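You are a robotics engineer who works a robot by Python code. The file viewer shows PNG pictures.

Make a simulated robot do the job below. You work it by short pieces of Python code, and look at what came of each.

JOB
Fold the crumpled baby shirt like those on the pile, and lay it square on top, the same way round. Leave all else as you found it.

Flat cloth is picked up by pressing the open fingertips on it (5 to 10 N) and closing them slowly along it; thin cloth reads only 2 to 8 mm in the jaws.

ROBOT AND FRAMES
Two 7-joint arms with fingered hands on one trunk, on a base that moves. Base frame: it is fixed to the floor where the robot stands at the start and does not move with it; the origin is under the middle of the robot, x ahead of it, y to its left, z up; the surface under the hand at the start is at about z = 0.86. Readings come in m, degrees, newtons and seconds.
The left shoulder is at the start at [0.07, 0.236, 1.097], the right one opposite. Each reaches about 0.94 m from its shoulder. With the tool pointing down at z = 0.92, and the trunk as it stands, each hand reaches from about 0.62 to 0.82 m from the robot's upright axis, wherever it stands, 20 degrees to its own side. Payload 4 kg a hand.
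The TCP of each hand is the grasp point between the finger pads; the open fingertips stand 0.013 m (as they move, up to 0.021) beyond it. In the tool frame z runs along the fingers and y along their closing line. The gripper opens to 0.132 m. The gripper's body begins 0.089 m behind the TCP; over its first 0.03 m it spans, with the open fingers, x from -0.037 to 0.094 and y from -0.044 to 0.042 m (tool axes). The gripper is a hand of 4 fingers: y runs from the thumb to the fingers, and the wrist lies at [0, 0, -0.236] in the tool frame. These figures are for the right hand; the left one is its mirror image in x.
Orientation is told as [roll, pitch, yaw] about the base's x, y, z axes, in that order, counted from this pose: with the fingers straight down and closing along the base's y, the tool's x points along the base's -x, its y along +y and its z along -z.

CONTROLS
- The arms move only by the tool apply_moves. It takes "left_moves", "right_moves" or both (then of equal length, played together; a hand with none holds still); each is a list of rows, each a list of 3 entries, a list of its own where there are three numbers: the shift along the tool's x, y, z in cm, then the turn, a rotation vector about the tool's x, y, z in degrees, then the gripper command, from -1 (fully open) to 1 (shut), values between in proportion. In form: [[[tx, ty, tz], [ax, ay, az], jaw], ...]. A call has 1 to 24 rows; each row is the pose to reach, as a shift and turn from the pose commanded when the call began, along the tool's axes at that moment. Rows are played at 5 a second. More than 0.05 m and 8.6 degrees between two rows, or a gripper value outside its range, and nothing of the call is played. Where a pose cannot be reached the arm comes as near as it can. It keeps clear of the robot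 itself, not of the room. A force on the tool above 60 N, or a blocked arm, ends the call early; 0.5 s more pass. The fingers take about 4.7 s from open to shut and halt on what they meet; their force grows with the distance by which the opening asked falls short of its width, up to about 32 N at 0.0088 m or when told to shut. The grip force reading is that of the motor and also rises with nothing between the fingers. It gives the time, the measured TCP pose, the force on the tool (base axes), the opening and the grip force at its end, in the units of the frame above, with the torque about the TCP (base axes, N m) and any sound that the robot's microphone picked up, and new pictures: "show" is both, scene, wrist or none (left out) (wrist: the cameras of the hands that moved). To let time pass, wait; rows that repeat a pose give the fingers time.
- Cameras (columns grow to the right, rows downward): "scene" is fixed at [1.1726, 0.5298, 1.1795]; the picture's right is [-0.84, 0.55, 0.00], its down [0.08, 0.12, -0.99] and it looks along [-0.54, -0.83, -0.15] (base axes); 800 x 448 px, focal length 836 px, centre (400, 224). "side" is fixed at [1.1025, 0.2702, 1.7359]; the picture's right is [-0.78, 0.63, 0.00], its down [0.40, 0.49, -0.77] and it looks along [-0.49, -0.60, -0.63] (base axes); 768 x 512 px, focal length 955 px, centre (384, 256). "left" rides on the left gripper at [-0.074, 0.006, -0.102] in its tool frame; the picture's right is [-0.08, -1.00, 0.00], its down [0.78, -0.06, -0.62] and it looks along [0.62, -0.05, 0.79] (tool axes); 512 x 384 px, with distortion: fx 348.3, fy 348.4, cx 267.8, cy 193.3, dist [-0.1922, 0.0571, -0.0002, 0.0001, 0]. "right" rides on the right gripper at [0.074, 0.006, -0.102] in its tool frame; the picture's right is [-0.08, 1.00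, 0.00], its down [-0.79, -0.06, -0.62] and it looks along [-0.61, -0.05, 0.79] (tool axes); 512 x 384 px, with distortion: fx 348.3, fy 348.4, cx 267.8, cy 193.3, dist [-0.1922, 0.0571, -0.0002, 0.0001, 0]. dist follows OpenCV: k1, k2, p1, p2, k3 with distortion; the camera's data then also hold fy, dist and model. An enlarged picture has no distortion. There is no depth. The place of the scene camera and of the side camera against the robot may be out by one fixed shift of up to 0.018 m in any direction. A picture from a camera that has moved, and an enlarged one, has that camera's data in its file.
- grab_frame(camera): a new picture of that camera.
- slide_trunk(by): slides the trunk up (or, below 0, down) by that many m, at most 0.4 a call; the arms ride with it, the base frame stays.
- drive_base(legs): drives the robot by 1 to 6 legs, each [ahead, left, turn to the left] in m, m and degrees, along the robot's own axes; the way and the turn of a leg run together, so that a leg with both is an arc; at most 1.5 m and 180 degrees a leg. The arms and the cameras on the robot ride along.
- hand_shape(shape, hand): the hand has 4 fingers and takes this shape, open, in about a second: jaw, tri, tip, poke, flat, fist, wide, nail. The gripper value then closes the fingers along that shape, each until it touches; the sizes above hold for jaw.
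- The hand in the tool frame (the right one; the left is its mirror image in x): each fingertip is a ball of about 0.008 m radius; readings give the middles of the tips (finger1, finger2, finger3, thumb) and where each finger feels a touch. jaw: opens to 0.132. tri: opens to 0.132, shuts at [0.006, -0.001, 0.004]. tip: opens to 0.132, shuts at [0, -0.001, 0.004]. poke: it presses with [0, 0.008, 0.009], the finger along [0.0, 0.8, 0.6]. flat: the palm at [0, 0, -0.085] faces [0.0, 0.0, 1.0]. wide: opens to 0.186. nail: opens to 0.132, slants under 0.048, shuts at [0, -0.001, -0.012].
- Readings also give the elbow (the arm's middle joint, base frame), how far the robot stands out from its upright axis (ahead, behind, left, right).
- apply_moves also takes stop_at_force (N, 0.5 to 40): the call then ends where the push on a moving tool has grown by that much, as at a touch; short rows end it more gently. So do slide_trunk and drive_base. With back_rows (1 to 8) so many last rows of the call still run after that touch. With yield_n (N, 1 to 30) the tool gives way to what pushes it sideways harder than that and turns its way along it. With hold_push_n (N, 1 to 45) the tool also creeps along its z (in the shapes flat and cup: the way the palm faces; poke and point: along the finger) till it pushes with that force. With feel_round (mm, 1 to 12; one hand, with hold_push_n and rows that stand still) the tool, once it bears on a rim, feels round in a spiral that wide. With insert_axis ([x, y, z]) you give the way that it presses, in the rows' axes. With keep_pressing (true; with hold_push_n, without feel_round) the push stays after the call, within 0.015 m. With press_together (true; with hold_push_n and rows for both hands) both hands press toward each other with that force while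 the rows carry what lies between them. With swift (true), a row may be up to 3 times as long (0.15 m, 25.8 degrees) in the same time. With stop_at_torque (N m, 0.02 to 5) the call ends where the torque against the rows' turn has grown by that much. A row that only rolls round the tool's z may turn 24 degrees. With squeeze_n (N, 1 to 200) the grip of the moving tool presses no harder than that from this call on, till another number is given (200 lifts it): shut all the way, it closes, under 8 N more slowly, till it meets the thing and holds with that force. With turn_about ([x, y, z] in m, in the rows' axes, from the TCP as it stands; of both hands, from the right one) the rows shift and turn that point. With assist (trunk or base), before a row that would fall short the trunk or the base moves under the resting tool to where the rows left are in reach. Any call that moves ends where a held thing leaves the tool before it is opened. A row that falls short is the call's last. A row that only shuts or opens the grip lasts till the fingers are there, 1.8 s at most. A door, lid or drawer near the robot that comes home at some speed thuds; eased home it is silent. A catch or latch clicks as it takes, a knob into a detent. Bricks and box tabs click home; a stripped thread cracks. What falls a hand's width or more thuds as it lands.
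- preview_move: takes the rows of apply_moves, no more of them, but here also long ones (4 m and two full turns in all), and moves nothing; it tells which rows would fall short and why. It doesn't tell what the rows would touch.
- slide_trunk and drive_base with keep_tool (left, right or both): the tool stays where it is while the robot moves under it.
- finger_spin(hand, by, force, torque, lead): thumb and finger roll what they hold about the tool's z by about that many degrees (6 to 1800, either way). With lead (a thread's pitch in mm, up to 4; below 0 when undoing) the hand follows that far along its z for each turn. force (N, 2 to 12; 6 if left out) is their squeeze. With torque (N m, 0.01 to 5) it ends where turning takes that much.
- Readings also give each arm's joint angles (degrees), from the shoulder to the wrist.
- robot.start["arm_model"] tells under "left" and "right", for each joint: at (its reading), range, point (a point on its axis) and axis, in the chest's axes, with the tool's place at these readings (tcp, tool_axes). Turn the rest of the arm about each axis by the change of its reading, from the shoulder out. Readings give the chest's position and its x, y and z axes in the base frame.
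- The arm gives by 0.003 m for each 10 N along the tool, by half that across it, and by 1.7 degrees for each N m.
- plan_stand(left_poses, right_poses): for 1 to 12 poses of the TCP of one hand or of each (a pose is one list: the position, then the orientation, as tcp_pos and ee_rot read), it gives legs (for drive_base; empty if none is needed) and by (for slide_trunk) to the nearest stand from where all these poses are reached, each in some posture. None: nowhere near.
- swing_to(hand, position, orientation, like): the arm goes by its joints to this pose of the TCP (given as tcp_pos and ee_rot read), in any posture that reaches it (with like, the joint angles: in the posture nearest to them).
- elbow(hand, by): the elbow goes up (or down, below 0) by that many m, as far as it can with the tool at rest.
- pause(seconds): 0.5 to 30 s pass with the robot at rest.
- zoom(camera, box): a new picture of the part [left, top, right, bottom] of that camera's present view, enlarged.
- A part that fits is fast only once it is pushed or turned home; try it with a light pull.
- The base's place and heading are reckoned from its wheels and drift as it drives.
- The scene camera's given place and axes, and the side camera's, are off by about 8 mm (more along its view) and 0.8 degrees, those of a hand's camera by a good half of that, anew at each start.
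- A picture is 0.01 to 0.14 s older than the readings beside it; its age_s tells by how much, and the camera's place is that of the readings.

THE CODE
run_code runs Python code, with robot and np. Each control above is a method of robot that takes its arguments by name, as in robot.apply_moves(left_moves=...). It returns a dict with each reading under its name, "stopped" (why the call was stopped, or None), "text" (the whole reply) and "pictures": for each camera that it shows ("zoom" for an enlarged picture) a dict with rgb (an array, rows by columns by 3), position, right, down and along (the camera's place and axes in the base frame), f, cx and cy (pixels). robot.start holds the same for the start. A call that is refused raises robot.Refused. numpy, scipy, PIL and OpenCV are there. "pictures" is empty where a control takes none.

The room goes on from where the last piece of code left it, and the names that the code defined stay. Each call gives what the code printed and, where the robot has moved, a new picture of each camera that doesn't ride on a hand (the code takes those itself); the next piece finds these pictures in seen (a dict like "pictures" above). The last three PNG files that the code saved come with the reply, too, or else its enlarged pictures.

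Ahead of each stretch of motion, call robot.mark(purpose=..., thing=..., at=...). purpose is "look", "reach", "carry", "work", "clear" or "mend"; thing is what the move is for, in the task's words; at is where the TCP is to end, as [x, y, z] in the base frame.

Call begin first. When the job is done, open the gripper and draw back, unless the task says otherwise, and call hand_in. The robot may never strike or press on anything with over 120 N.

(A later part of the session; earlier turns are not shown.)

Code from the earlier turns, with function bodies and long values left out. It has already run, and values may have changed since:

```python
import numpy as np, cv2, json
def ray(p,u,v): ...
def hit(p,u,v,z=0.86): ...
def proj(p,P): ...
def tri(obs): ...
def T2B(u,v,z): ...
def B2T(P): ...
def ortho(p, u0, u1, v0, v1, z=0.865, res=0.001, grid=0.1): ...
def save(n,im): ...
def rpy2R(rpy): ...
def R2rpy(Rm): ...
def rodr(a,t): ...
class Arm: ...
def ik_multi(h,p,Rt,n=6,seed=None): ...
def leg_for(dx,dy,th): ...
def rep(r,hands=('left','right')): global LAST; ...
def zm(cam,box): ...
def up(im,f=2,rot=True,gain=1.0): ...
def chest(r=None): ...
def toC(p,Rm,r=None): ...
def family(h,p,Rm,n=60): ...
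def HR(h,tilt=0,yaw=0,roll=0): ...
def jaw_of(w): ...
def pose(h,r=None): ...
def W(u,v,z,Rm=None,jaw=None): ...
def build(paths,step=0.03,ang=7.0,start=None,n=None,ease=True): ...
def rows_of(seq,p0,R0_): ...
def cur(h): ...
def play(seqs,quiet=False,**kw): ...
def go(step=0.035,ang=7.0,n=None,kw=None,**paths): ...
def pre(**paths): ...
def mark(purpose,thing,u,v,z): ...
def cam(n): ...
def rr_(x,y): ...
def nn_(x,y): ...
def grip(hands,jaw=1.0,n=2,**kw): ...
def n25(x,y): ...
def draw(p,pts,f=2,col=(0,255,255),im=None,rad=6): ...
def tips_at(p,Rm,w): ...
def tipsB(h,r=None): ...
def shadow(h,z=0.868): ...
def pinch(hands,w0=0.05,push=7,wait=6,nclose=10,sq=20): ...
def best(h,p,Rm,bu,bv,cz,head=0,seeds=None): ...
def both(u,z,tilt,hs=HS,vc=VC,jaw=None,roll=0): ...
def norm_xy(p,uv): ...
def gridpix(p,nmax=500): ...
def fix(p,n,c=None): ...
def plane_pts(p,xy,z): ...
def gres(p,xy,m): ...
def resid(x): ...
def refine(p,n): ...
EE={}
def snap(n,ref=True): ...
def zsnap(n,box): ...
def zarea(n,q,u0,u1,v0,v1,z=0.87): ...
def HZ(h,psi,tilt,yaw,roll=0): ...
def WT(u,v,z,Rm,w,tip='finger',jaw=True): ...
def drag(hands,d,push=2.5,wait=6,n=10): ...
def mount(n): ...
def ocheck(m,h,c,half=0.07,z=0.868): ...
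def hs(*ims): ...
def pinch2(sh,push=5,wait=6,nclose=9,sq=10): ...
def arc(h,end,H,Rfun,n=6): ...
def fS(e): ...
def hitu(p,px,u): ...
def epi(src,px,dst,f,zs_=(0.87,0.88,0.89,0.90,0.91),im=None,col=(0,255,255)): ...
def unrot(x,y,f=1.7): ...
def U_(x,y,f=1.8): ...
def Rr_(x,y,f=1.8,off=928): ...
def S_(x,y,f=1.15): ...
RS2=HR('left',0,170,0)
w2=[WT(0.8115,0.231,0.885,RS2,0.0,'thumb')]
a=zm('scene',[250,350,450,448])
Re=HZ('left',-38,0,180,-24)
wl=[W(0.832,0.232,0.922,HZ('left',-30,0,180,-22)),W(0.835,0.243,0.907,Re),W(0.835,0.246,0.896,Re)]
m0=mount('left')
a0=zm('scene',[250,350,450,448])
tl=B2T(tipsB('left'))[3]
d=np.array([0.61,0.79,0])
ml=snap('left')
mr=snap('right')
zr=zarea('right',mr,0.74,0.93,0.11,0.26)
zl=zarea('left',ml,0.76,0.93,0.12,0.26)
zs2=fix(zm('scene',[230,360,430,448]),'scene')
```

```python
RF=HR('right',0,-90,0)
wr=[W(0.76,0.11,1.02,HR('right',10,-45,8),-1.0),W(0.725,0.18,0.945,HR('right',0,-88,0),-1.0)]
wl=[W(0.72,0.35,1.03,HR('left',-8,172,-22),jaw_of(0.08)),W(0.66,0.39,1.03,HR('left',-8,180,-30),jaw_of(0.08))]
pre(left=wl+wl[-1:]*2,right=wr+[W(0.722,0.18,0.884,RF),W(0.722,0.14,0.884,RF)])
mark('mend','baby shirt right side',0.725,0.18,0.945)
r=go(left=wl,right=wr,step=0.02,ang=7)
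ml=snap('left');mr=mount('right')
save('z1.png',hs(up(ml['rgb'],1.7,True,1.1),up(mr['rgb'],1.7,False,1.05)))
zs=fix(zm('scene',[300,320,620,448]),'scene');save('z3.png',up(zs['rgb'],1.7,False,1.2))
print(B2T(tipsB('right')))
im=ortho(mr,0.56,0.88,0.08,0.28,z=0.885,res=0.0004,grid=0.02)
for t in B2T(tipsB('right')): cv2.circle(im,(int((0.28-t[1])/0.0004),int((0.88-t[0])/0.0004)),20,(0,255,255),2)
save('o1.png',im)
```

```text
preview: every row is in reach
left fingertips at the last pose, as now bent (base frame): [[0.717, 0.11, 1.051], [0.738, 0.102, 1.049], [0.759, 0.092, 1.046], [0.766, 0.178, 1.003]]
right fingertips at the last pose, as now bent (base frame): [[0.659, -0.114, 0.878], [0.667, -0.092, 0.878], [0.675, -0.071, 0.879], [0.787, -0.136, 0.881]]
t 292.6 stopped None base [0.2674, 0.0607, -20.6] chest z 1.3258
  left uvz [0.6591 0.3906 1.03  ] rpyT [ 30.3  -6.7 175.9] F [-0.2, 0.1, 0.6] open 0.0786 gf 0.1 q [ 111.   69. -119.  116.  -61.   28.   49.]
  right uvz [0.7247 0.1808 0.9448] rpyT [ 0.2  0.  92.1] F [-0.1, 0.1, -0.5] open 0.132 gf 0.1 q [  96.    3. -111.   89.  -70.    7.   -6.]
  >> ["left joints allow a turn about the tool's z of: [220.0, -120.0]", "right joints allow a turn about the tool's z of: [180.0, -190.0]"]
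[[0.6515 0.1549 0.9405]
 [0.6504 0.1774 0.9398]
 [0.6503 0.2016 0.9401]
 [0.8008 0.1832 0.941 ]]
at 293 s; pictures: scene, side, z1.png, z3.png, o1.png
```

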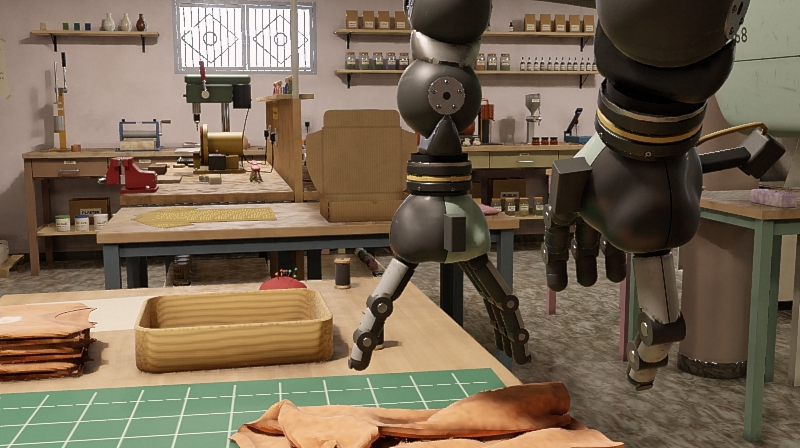

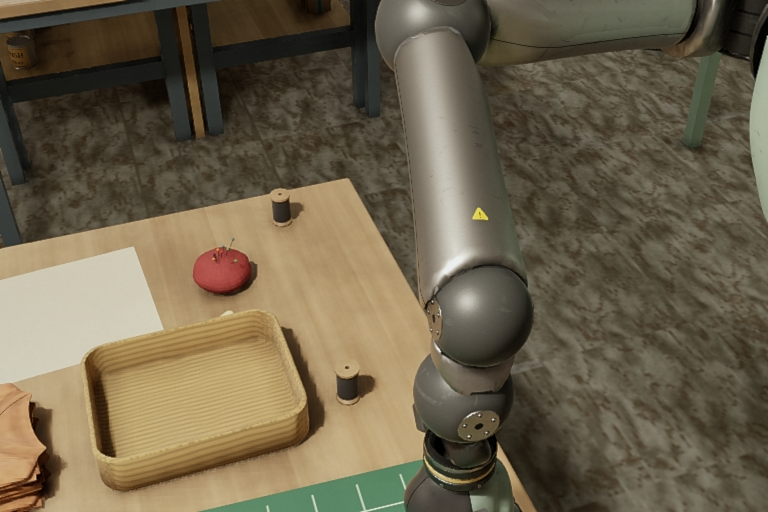

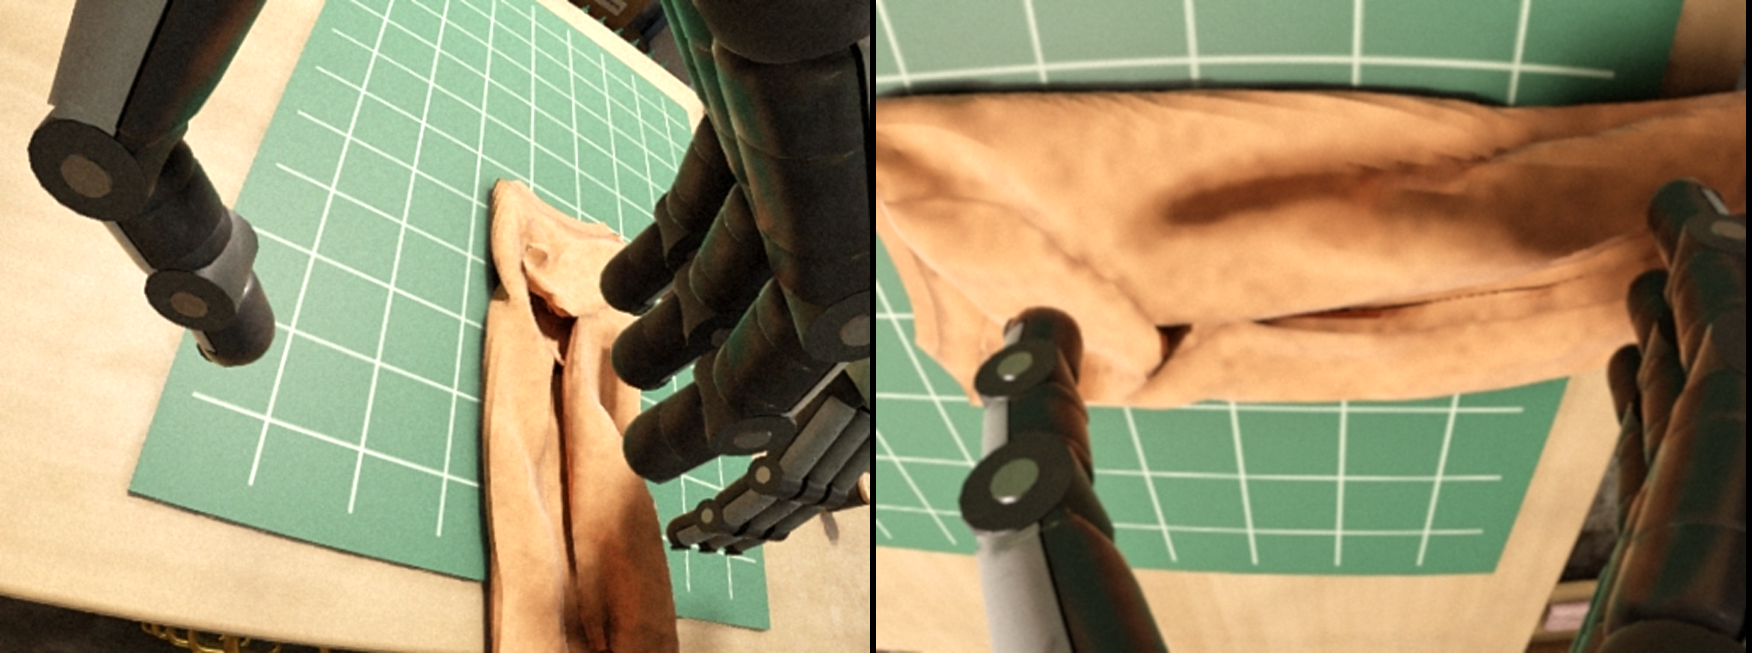

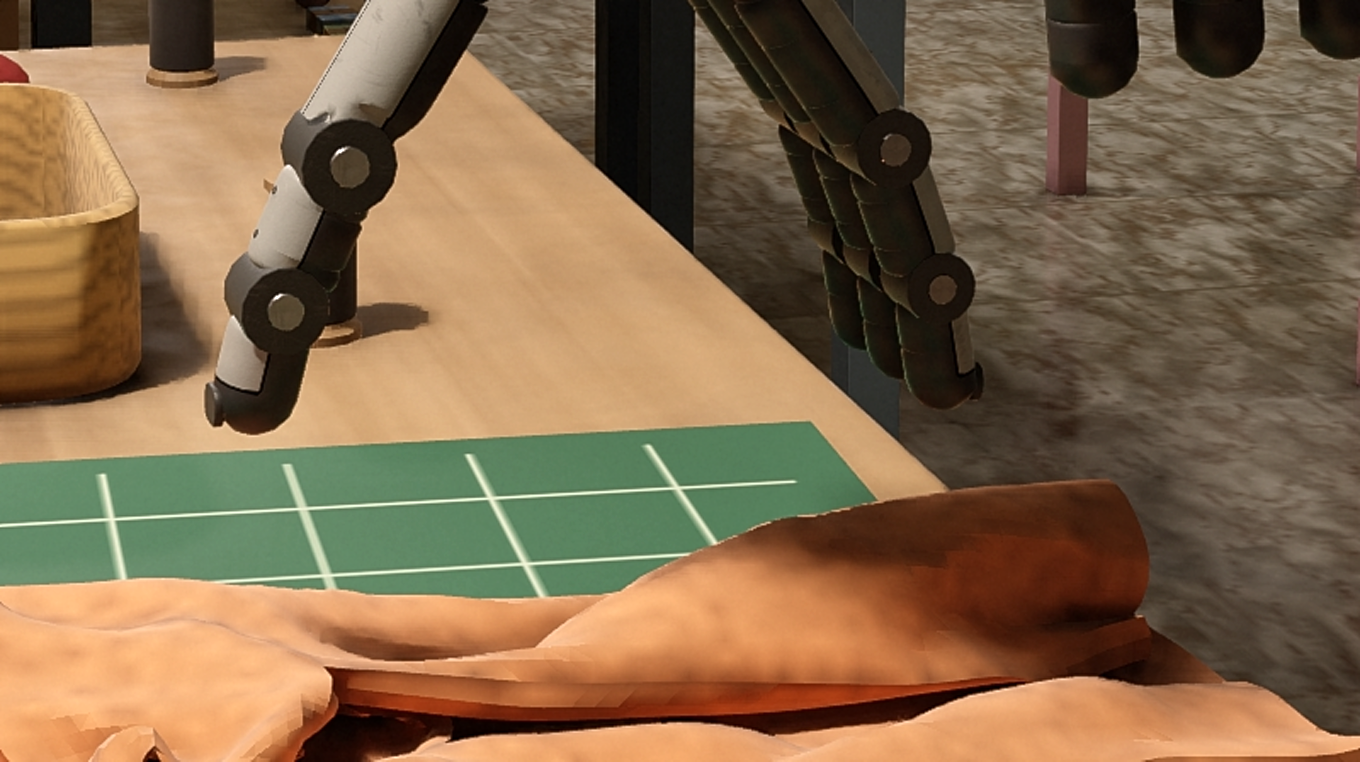

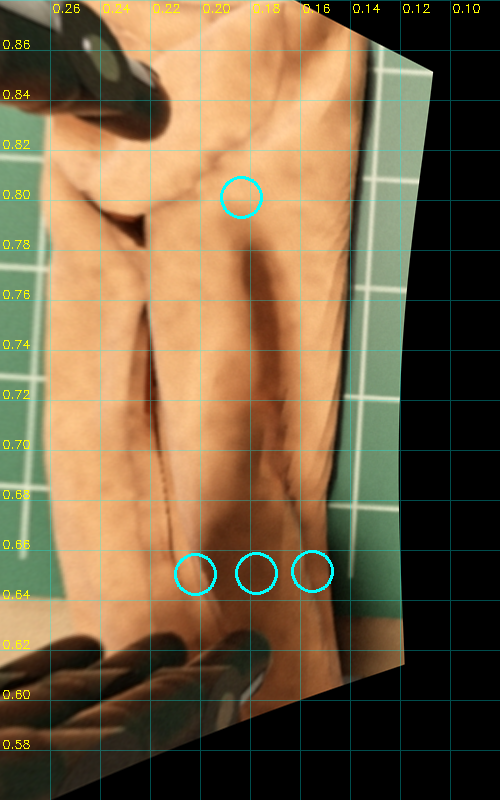

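```python
RF=HZ('right',-11,-3,-90,20)
def WF(h,u,v,z,Rm,off): return (T2B(u,v,z)-Rm@np.array(off),Rm,None)
of=[0.0225,0.0735,0.005]
for o in (of,[0,0.074,0.005],[-0.0225,0.0735,0.005],[0,-0.076,0.004]): print(B2T(WF('right',0.648,0.195,0.886,RF,of)[0]+RF@np.array(o)))
w0=[WF('right',0.648,0.207,0.91,RF,of),WF('right',0.648,0.196,0.887,RF,of)]
w1=[WF('right',0.648,0.185,0.881,RF,of),WF('right',0.648,0.160,0.880,RF,of)]
pre(right=w0+w1)
mark('mend','baby shirt right side',*B2T(w1[-1][0]))
r=go(right=w0,step=0.012,ang=6)
r=go(right=w1,step=0.005)
ml=snap('left');mr=mount('right')
save('z1.png',hs(up(ml['rgb'],1.7,True,1.1),up(mr['rgb'],1.7,False,1.05)))
zs=fix(zm('scene',[240,320,620,448]),'scene');save('z3.png',up(zs['rgb'],1.7,False,1.2))
print(B2T(tipsB('right')))
save('o1.png',hs(ortho(ml,0.56,0.94,0.08,0.30,z=0.872,res=0.0005,grid=0.02),ortho(mr,0.56,0.94,0.08,0.30,z=0.875,res=0.0005,grid=0.02)))
```

```text
[0.648 0.195 0.886]
[0.6515 0.2158 0.8937]
[0.6561 0.2365 0.9014]
[0.7991 0.1895 0.8873]
preview: every row is in reach
right fingertips at the last pose, as now bent (base frame): [[0.663, -0.071, 0.88], [0.674, -0.052, 0.888], [0.685, -0.034, 0.896], [0.804, -0.128, 0.882]]
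t 294.4 stopped None base [0.2674, 0.0607, -20.6] chest z 1.3259
  right uvz [0.7245 0.203  0.896 ] rpyT [  3.  -20.   78.9] F [0.1, 0.1, -0.2] open 0.132 gf 0.1 q [  84.   17. -107.   95.  -52.   -3.   -4.]
  >> ["right joints allow a turn about the tool's z of: [190.0, -190.0]"]
t 296.8 stopped None base [0.2674, 0.0607, -20.6] chest z 1.3259
  right uvz [0.7237 0.1658 0.8882] rpyT [  3.  -19.9  78.8] F [-0.2, 0.0, 0.1] open 0.132 gf 0.0 q [  84.   22. -108.   98.  -51.   -3.   -7.]
  >> ["right joints allow a turn about the tool's z of: [190.0, -180.0]"]
[[0.6467 0.1591 0.8796]
 [0.6507 0.1802 0.8867]
 [0.6559 0.2023 0.8952]
 [0.7986 0.1533 0.8811]]
at 297 s; pictures: scene, side, z1.png, z3.png, o1.png
```

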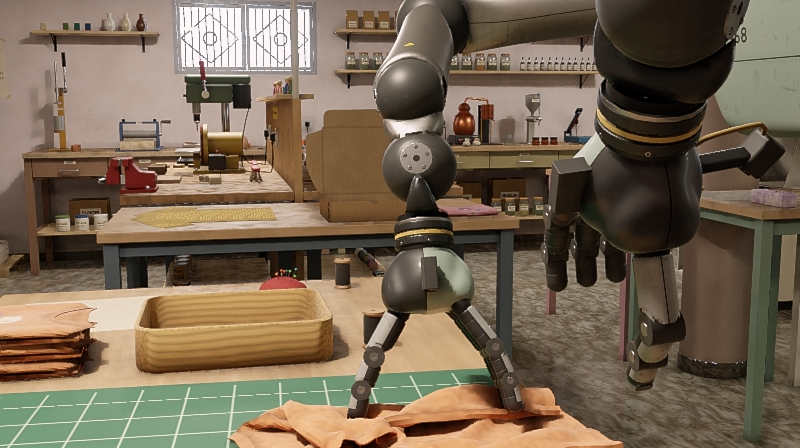

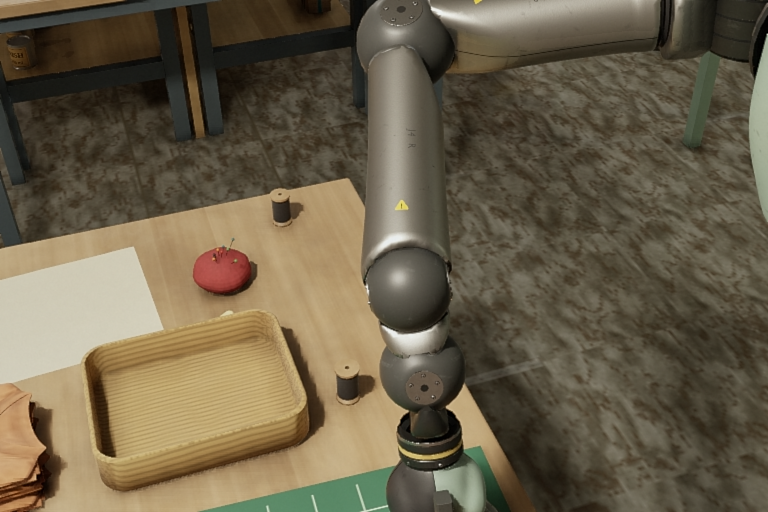

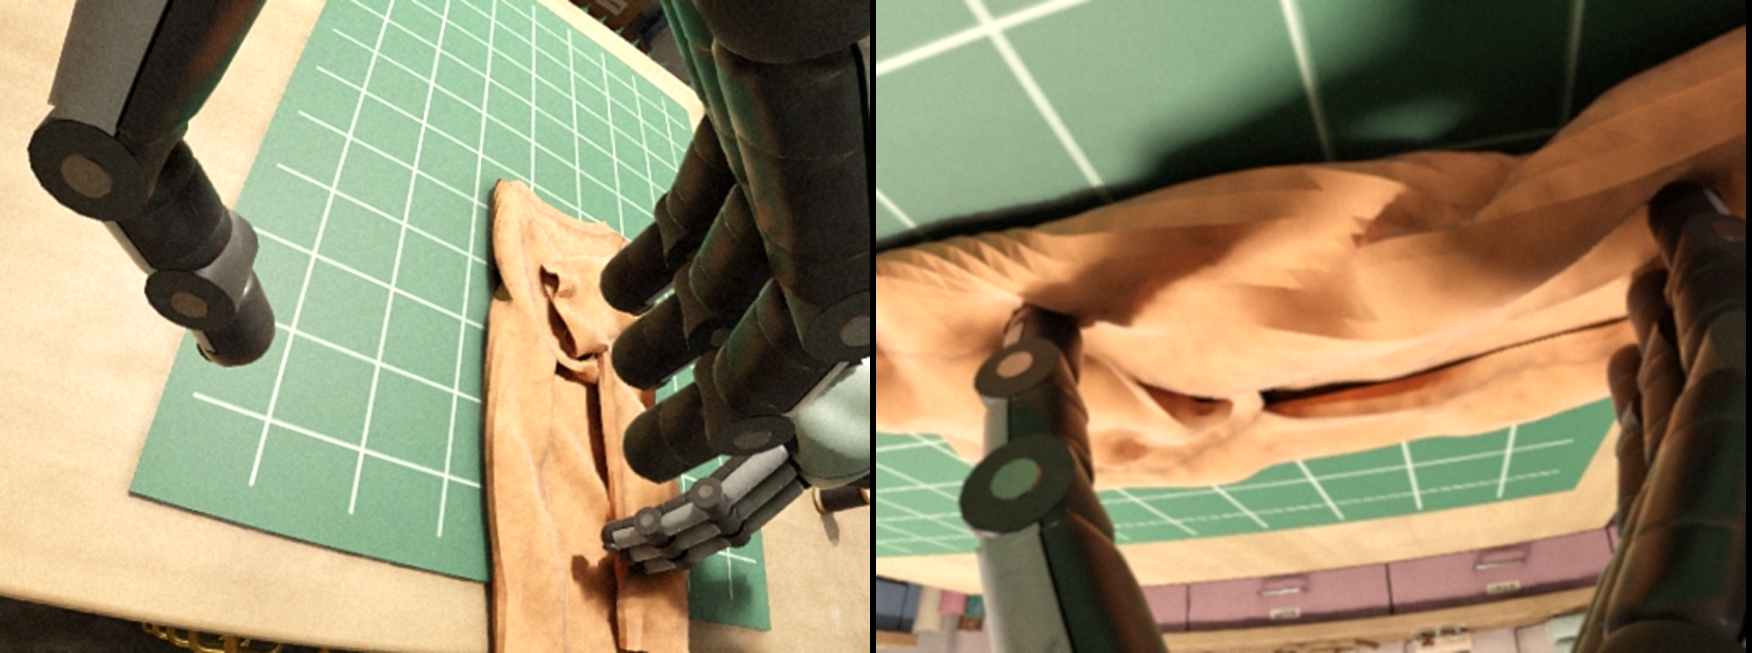

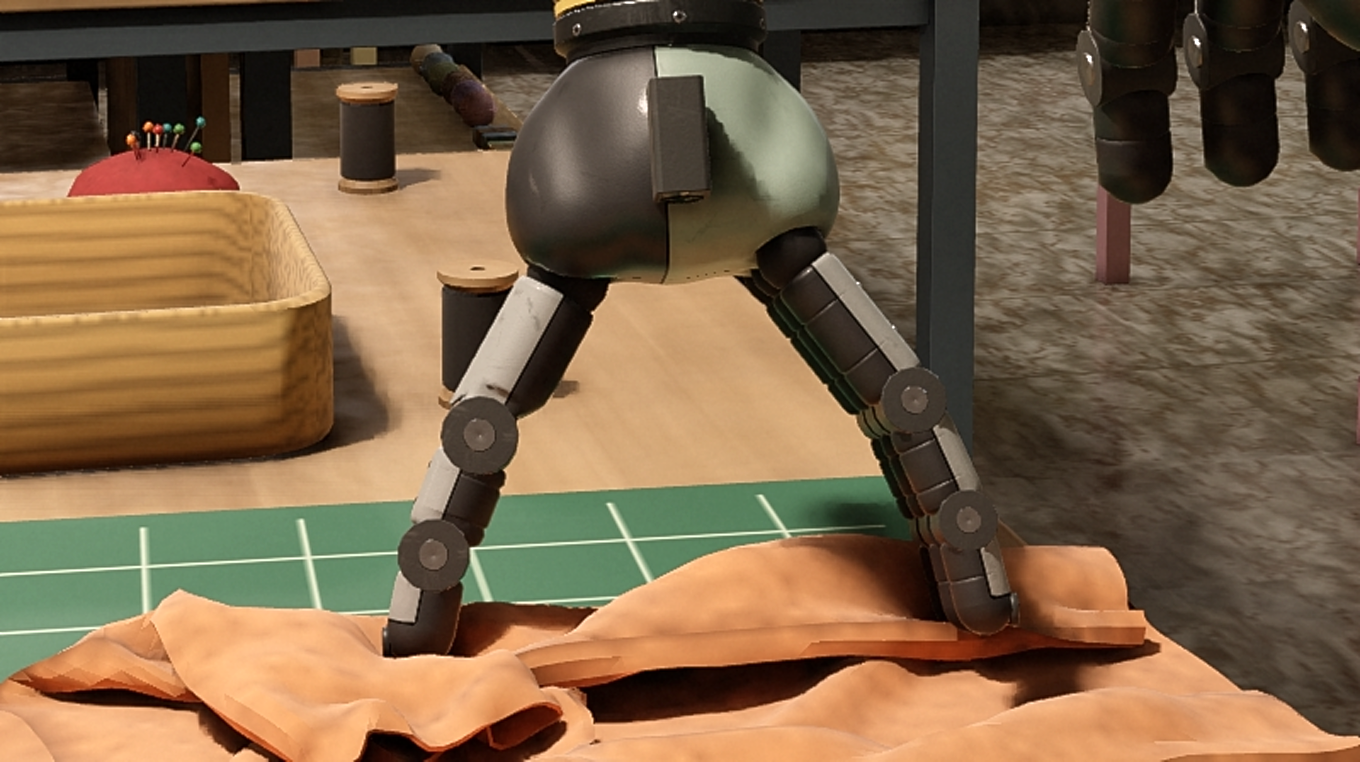

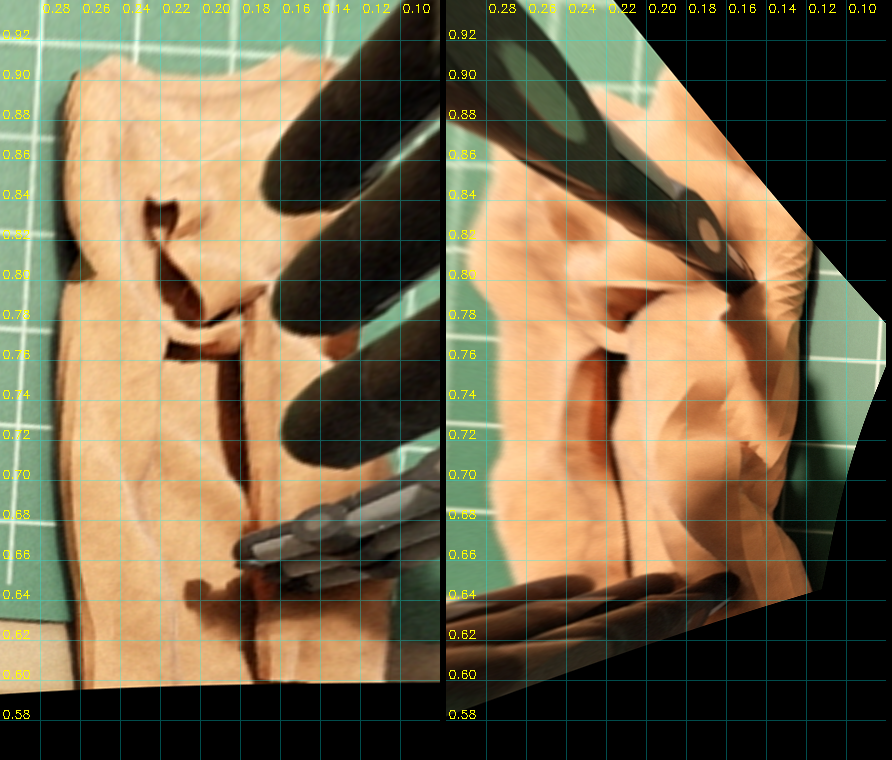

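```python
wr=[W(0.724,0.166,0.925,RF),W(0.75,0.15,1.0,HZ('right',-5,0,-90,2))]
mark('mend','baby shirt right side',0.75,0.15,1.0)
r=go(right=wr,step=0.02,ang=6)
ml=snap('left');mr=snap('right');print(EE['right'])
zl=zarea('left',ml,0.60,0.80,0.10,0.27)
save('z1.png',hs(up(zl['rgb'],1.7,True,1.1),up(mr['rgb'],1.7,False,1.05)))
zs=fix(zm('scene',[220,320,620,448]),'scene');save('z3.png',up(zs['rgb'],1.9,False,1.2))
save('o1.png',hs(ortho(ml,0.56,0.94,0.08,0.30,z=0.872,res=0.0005,grid=0.02),ortho(mr,0.56,0.94,0.08,0.30,z=0.875,res=0.0005,grid=0.02)))
```

```text
t 298.6 stopped None base [0.2674, 0.0607, -20.6] chest z 1.3257
  right uvz [0.7503 0.1506 1.001 ] rpyT [ 0.1 -2.1 85.1] F [-0.2, 0.4, -0.2] open 0.132 gf 0.0 q [ 102.    9. -109.   92.  -70.   12.   -3.]
  >> ["right joints allow a turn about the tool's z of: [180.0, -190.0]"]
[-0.001  -0.0008 -0.0016 -0.0004 -0.0016 -0.    ]
at 299 s; pictures: scene, side, z1.png, z3.png, o1.png
```

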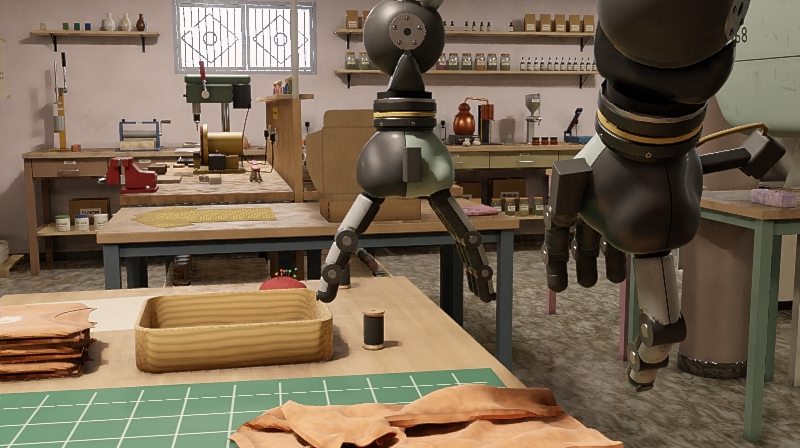

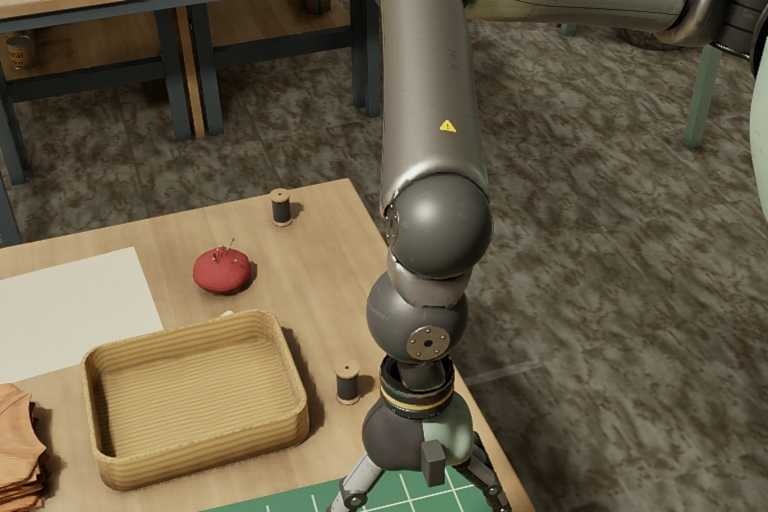

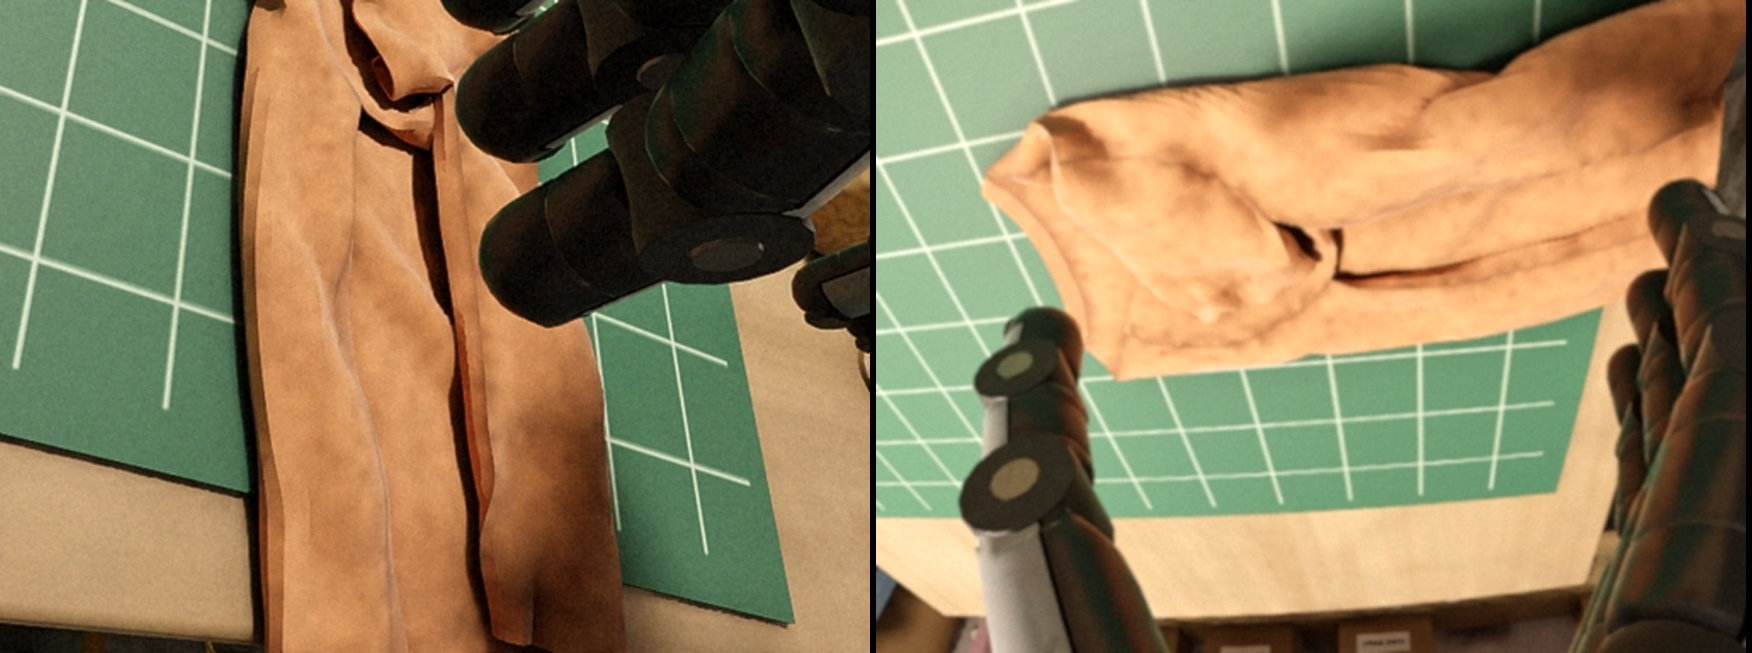

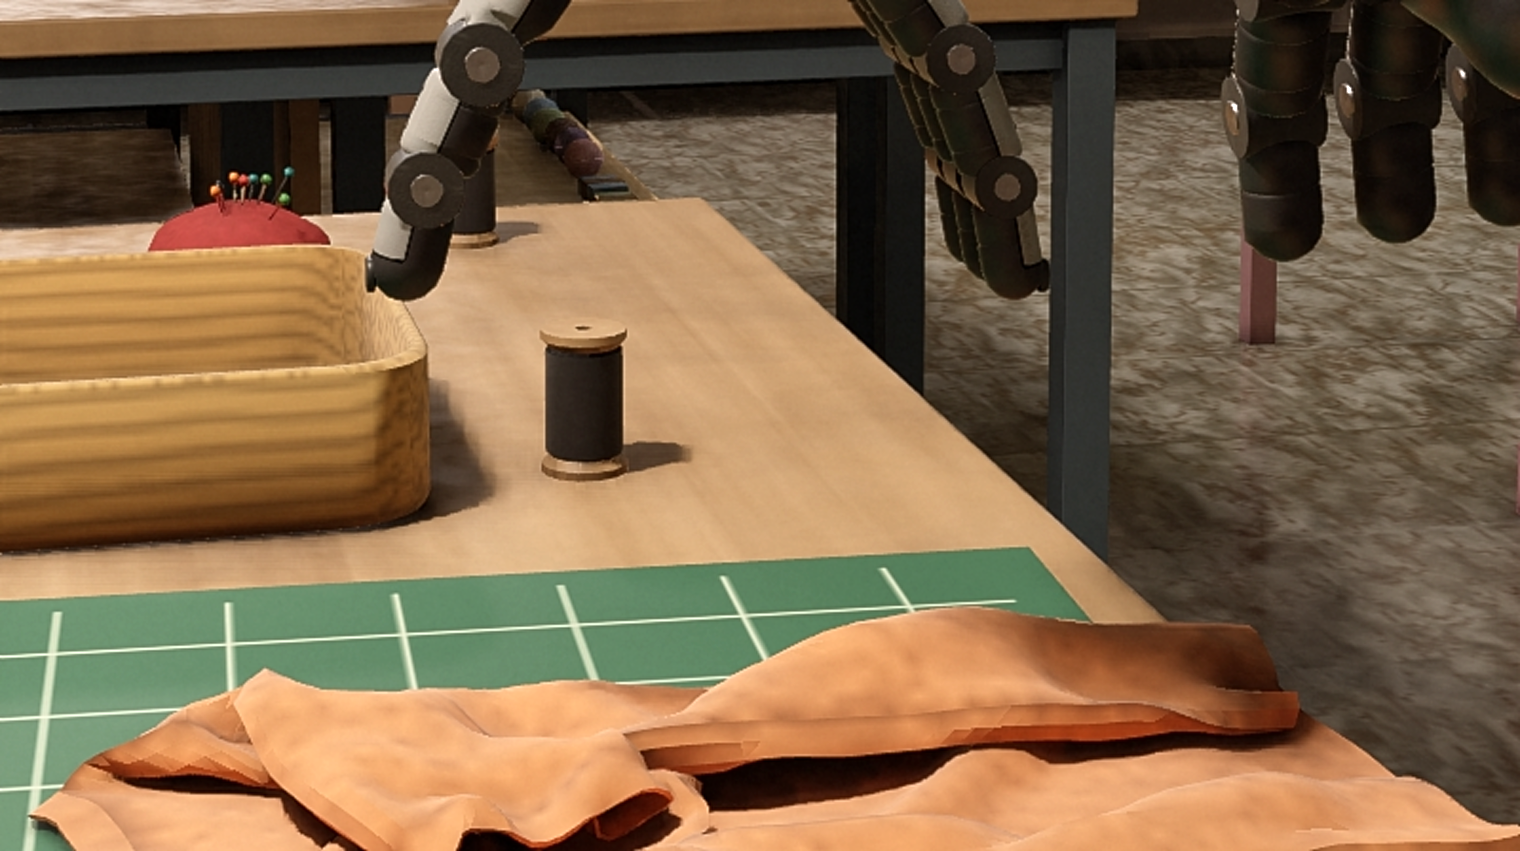

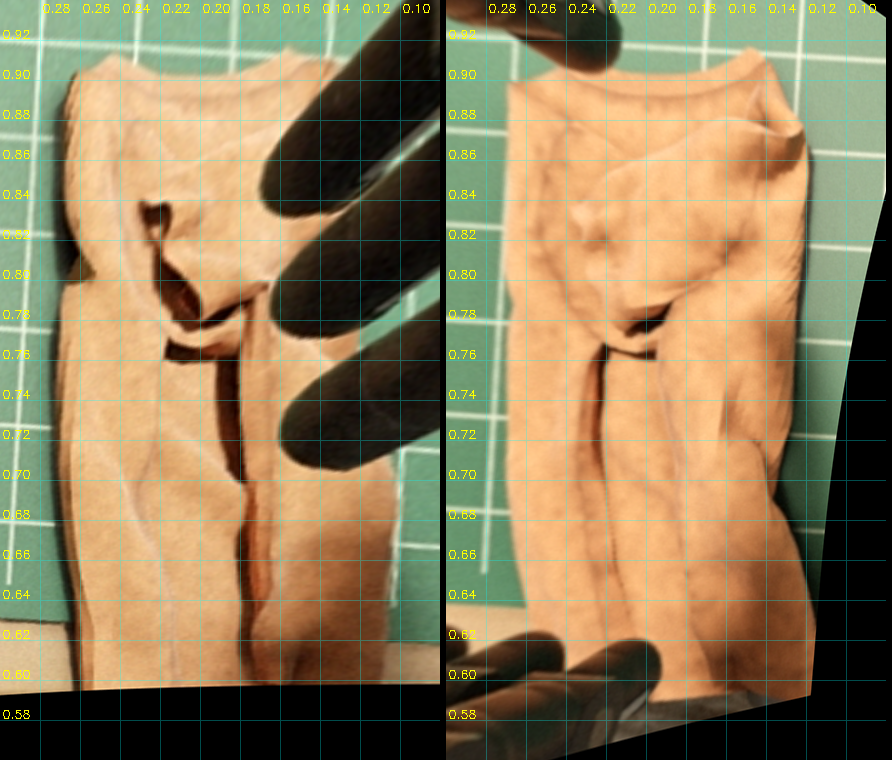

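```python
RD_=HR('right',11,-90,20);LD_=HR('left',11,90,-20)
ofL=[-0.0225,0.0735,0.005]
for o in (ofL,[0,0.074,0.005],[0.0225,0.0735,0.005],[0,-0.076,0.004]): print(B2T(WF('left',0.632,0.25,0.88,LD_,ofL)[0]+LD_@np.array(o)))
wr=[WF('right',0.688,0.185,0.925,RD_,of),WF('right',0.688,0.172,0.893,RD_,of)]
wl=[W(0.70,0.37,1.02,HR('left',4,125,-24),-0.6),W(0.715,0.34,1.0,LD_,-1.0)]
s1=[WF('right',0.688,0.155,0.888,RD_,of),WF('right',0.688,0.137,0.885,RD_,of)]
pre(left=wl+wl[-1:]*2+[WF('left',0.632,0.25,0.879,LD_,ofL)],right=wr+s1+[WF('right',0.635,0.132,0.879,RD_,of)])
mark('work','baby shirt right side',*B2T(s1[-1][0]))
r=go(left=wl,right=wr,step=0.018,ang=7)
r=go(right=s1,step=0.006)
r=go(right=[WF('right',0.675,0.134,0.905,RD_,of),WF('right',0.645,0.132,0.912,RD_,of)],step=0.012)
ml=snap('left');mr=mount('right');print(EE['left'])
save('z1.png',hs(up(ml['rgb'],1.7,False,1.1),up(mr['rgb'],1.7,False,1.05)))
zs=fix(zm('scene',[220,320,620,448]),'scene');save('z3.png',up(zs['rgb'],1.9,False,1.2))
save('o1.png',hs(ortho(ml,0.56,0.94,0.08,0.30,z=0.872,res=0.0005,grid=0.02),ortho(mr,0.56,0.94,0.08,0.30,z=0.875,res=0.0005,grid=0.02)))
```

```text
[0.632 0.25  0.88 ]
[0.6315 0.2288 0.8876]
[0.632  0.2077 0.8954]
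[0.7786 0.2389 0.9154]
preview: every row is in reach
left fingertips at the last pose, as now bent (base frame): [[0.705, 0.011, 0.883], [0.698, -0.009, 0.892], [0.69, -0.03, 0.9], [0.788, -0.035, 0.91]]
right fingertips at the last pose, as now bent (base frame): [[0.641, -0.094, 0.878], [0.648, -0.074, 0.886], [0.656, -0.053, 0.894], [0.783, -0.133, 0.914]]
t 302.9 stopped None base [0.2674, 0.0607, -20.6] chest z 1.326
  left uvz [0.7152 0.3396 1.0003] rpyT [-10.8  20.1  90.2] F [0.2, -0.3, 0.4] open 0.1314 gf 0.1 q [ 111.   60. -123.  125.  -49.   -1.  -25.]
  right uvz [0.759  0.1863 0.9177] rpyT [-11.1 -20.1  89.9] F [0.1, 0.3, -0.1] open 0.132 gf 0.0 q [  90.   19. -111.  100.  -47.  -12.  -11.]
  >> ["left joints allow a turn about the tool's z of: [150.0, -200.0]", "right joints allow a turn about the tool's z of: [200.0, -180.0]"]
t 304.8 stopped None base [0.2674, 0.0607, -20.6] chest z 1.3252
  right uvz [0.7597 0.1512 0.911 ] rpyT [-11.1 -20.   90.4] F [0.0, -0.1, -0.5] open 0.132 gf 0.1 q [  90.   24. -114.  102.  -45.  -11.  -14.]
  >> ["right joints allow a turn about the tool's z of: [200.0, -170.0]"]
t 306.5 stopped None base [0.2674, 0.0607, -20.6] chest z 1.3252
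  right uvz [0.7163 0.1468 0.9369] rpyT [-11.  -20.   89.8] F [-0.3, 0.2, 0.0] open 0.132 gf 0.0 q [  92.   27. -112.  113.  -49.  -15.   -8.]
  >> ["right joints allow a turn about the tool's z of: [190.0, -180.0]"]
[ 0.0017 -0.001  -0.0009  0.0003  0.0042  0.0058]
at 306 s; pictures: scene, side, z1.png, z3.png, o1.png
```

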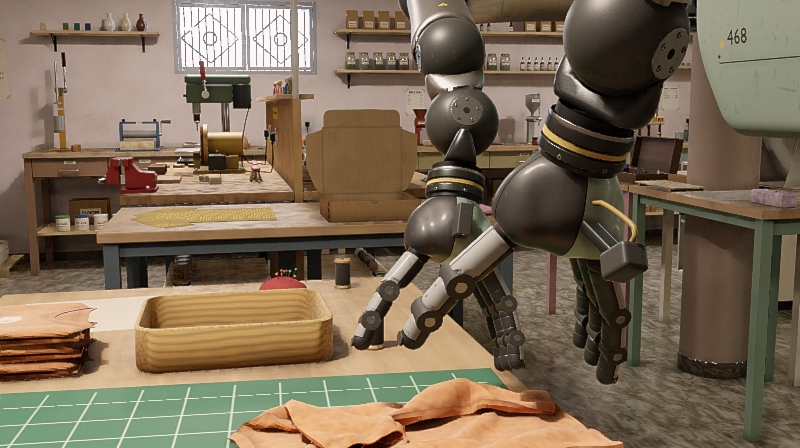

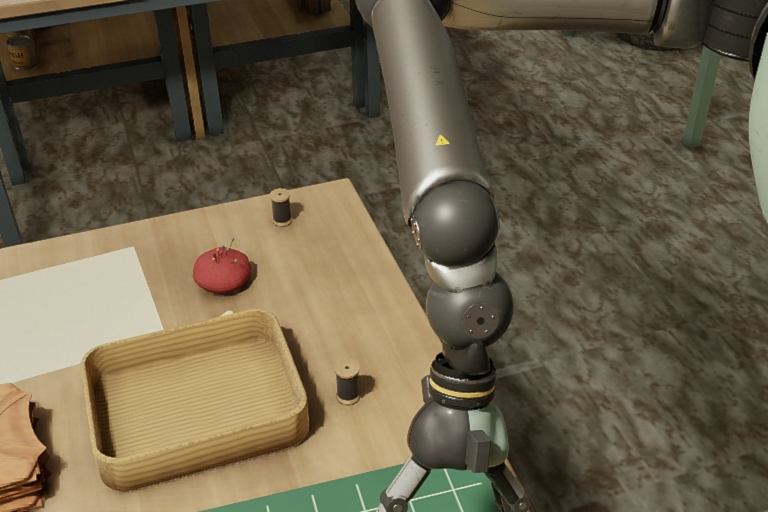

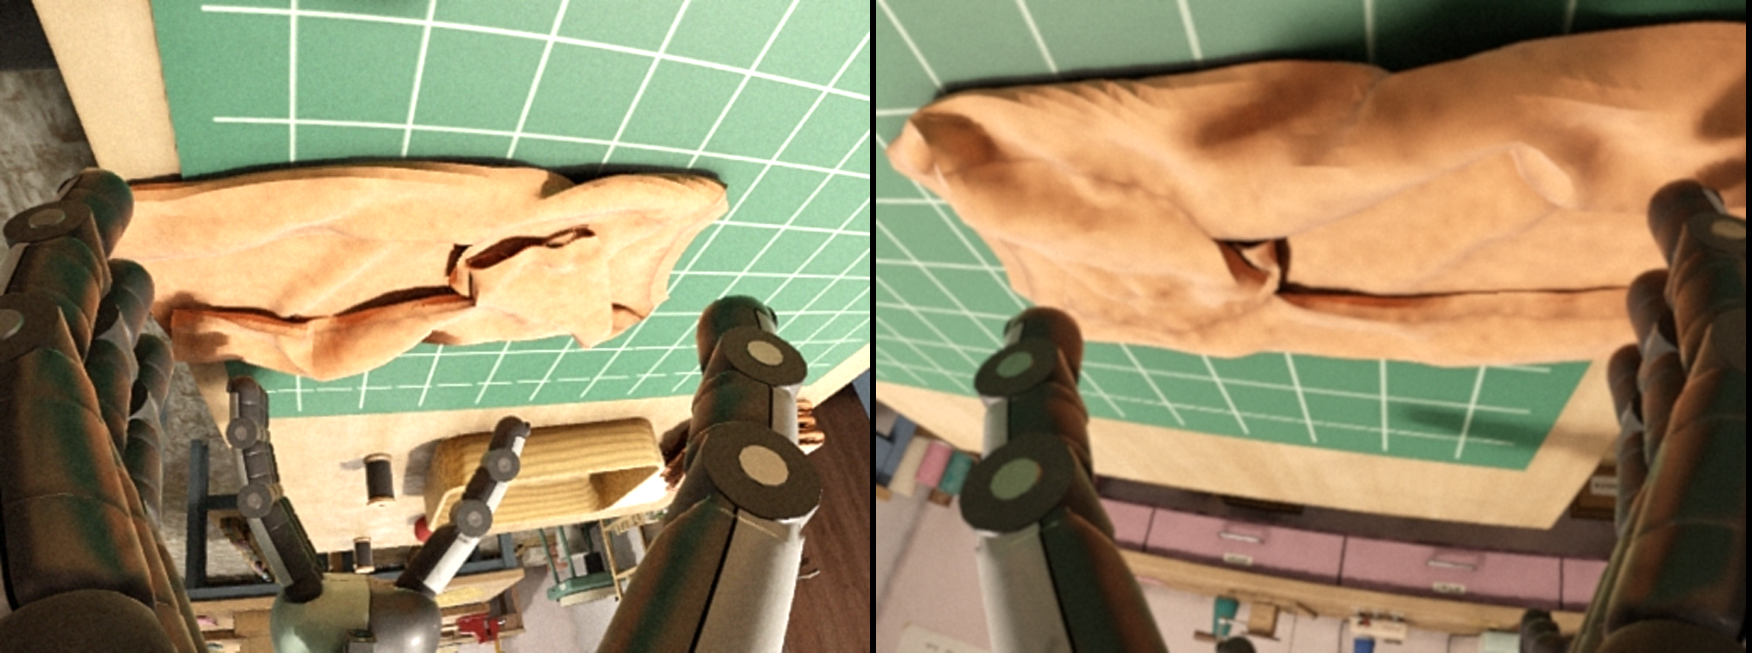

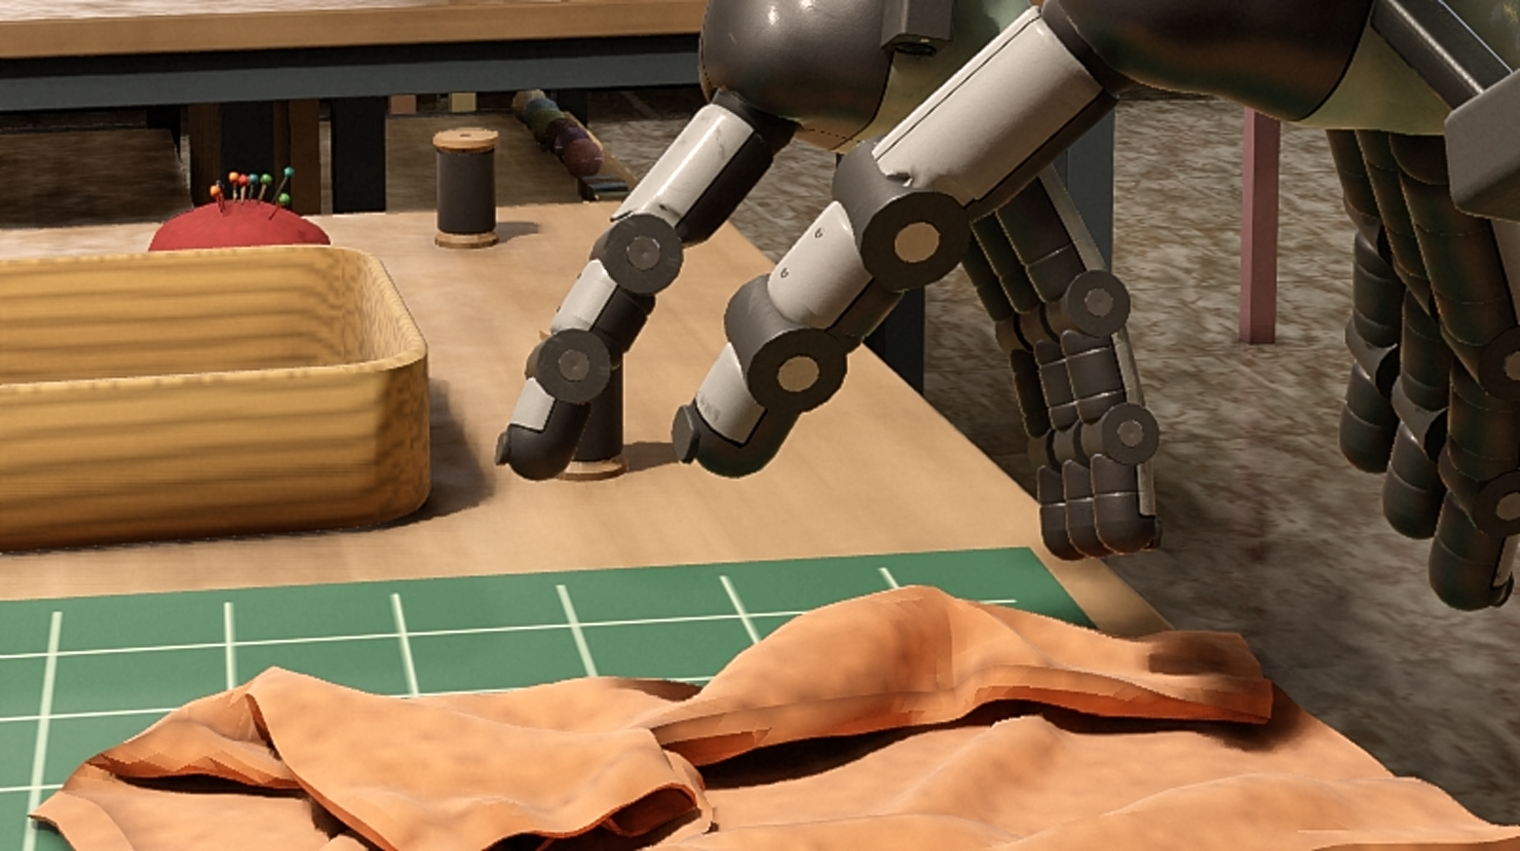

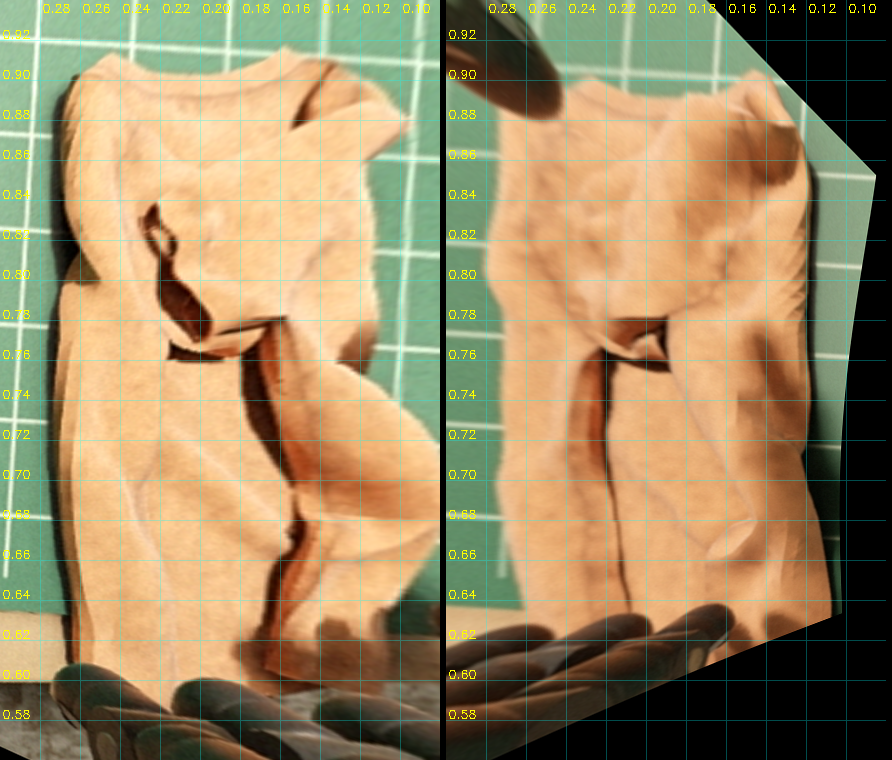

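```python
LD2=HR('left',-2.5,90,-20)
wl=[WF('left',0.634,0.262,0.93,HR('left',3,90,-20),ofL),WF('left',0.634,0.251,0.880,LD2,ofL)]
wr=[WF('right',0.636,0.140,0.90,RD_,of),WF('right',0.633,0.143,0.880,RD_,of)]
pre(left=wl,right=wr)
mark('reach','baby shirt hem',*B2T(wr[-1][0]))
r=go(left=wl,right=wr,step=0.014,ang=5)
e=B2T(pose('right')[0])+[-0.024,0.002,0]
mark('work','baby shirt hem',*e)
r=drag(['left','right'],{'left':(-0.009,0.003,0),'right':(-0.024,0.002,0)},push=3.5,wait=7,n=9)
print(B2T(tipsB('left')),B2T(tipsB('right')))
ml=mount('left');mr=mount('right')
save('z1.png',hs(up(ml['rgb'],1.7,False,1.1),up(mr['rgb'],1.7,False,1.05)))
zs=fix(zm('scene',[220,320,650,448]),'scene');save('z3.png',up(zs['rgb'],1.9,False,1.2))
```

```text
preview: every row is in reach
left fingertips at the last pose, as now bent (base frame): [[0.682, 0.019, 0.88], [0.674, -0.001, 0.887], [0.667, -0.021, 0.895], [0.815, -0.054, 0.883]]
right fingertips at the last pose, as now bent (base frame): [[0.643, -0.082, 0.88], [0.65, -0.062, 0.888], [0.658, -0.041, 0.896], [0.785, -0.121, 0.916]]
t 310.3 stopped None base [0.2674, 0.0607, -20.6] chest z 1.3273
  left uvz [0.7079 0.2305 0.8895] rpyT [ 2.4 20.  89.9] F [0.0, 0.0, 0.5] open 0.1314 gf 0.0 q [  94.   35. -123.  106.  -42.    4.  -21.]
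  right uvz [0.7037 0.1578 0.906 ] rpyT [-11.  -20.   89.8] F [-0.1, -0.1, -0.3] open 0.132 gf 0.0 q [  89.   24. -114.  112.  -46.  -19.   -8.]
  >> ["left joints allow a turn about the tool's z of: [160.0, -200.0]", "right joints allow a turn about the tool's z of: [190.0, -180.0]"]
t 314.0 stopped None base [0.2674, 0.0607, -20.6] chest z 1.3274
  left uvz [0.6987 0.2306 0.8827] rpyT [ 2.7 20.  90. ] F [0.4, -0.1, 4.2] open 0.1317 gf 0.0 q [  93.   35. -123.  107.  -41.    3.  -21.]
  right uvz [0.6822 0.1632 0.8964] rpyT [-10.7 -20.   89.6] F [0.6, 0.1, 2.4] open 0.132 gf 0.1 q [  87.   23. -114.  114.  -46.  -22.   -6.]
  >> ["left joints allow a turn about the tool's z of: [160.0, -200.0]", "right joints allow a turn about the tool's z of: [190.0, -180.0]"]
[[0.6243 0.2513 0.8737]
 [0.6246 0.2304 0.8818]
 [0.6237 0.2091 0.8887]
 [0.7746 0.2285 0.8765]] [[0.6102 0.1481 0.8713]
 [0.6103 0.1696 0.8783]
 [0.6111 0.1922 0.887 ]
 [0.7577 0.1587 0.9064]]
at 314 s; pictures: scene, side, z1.png, z3.png
```

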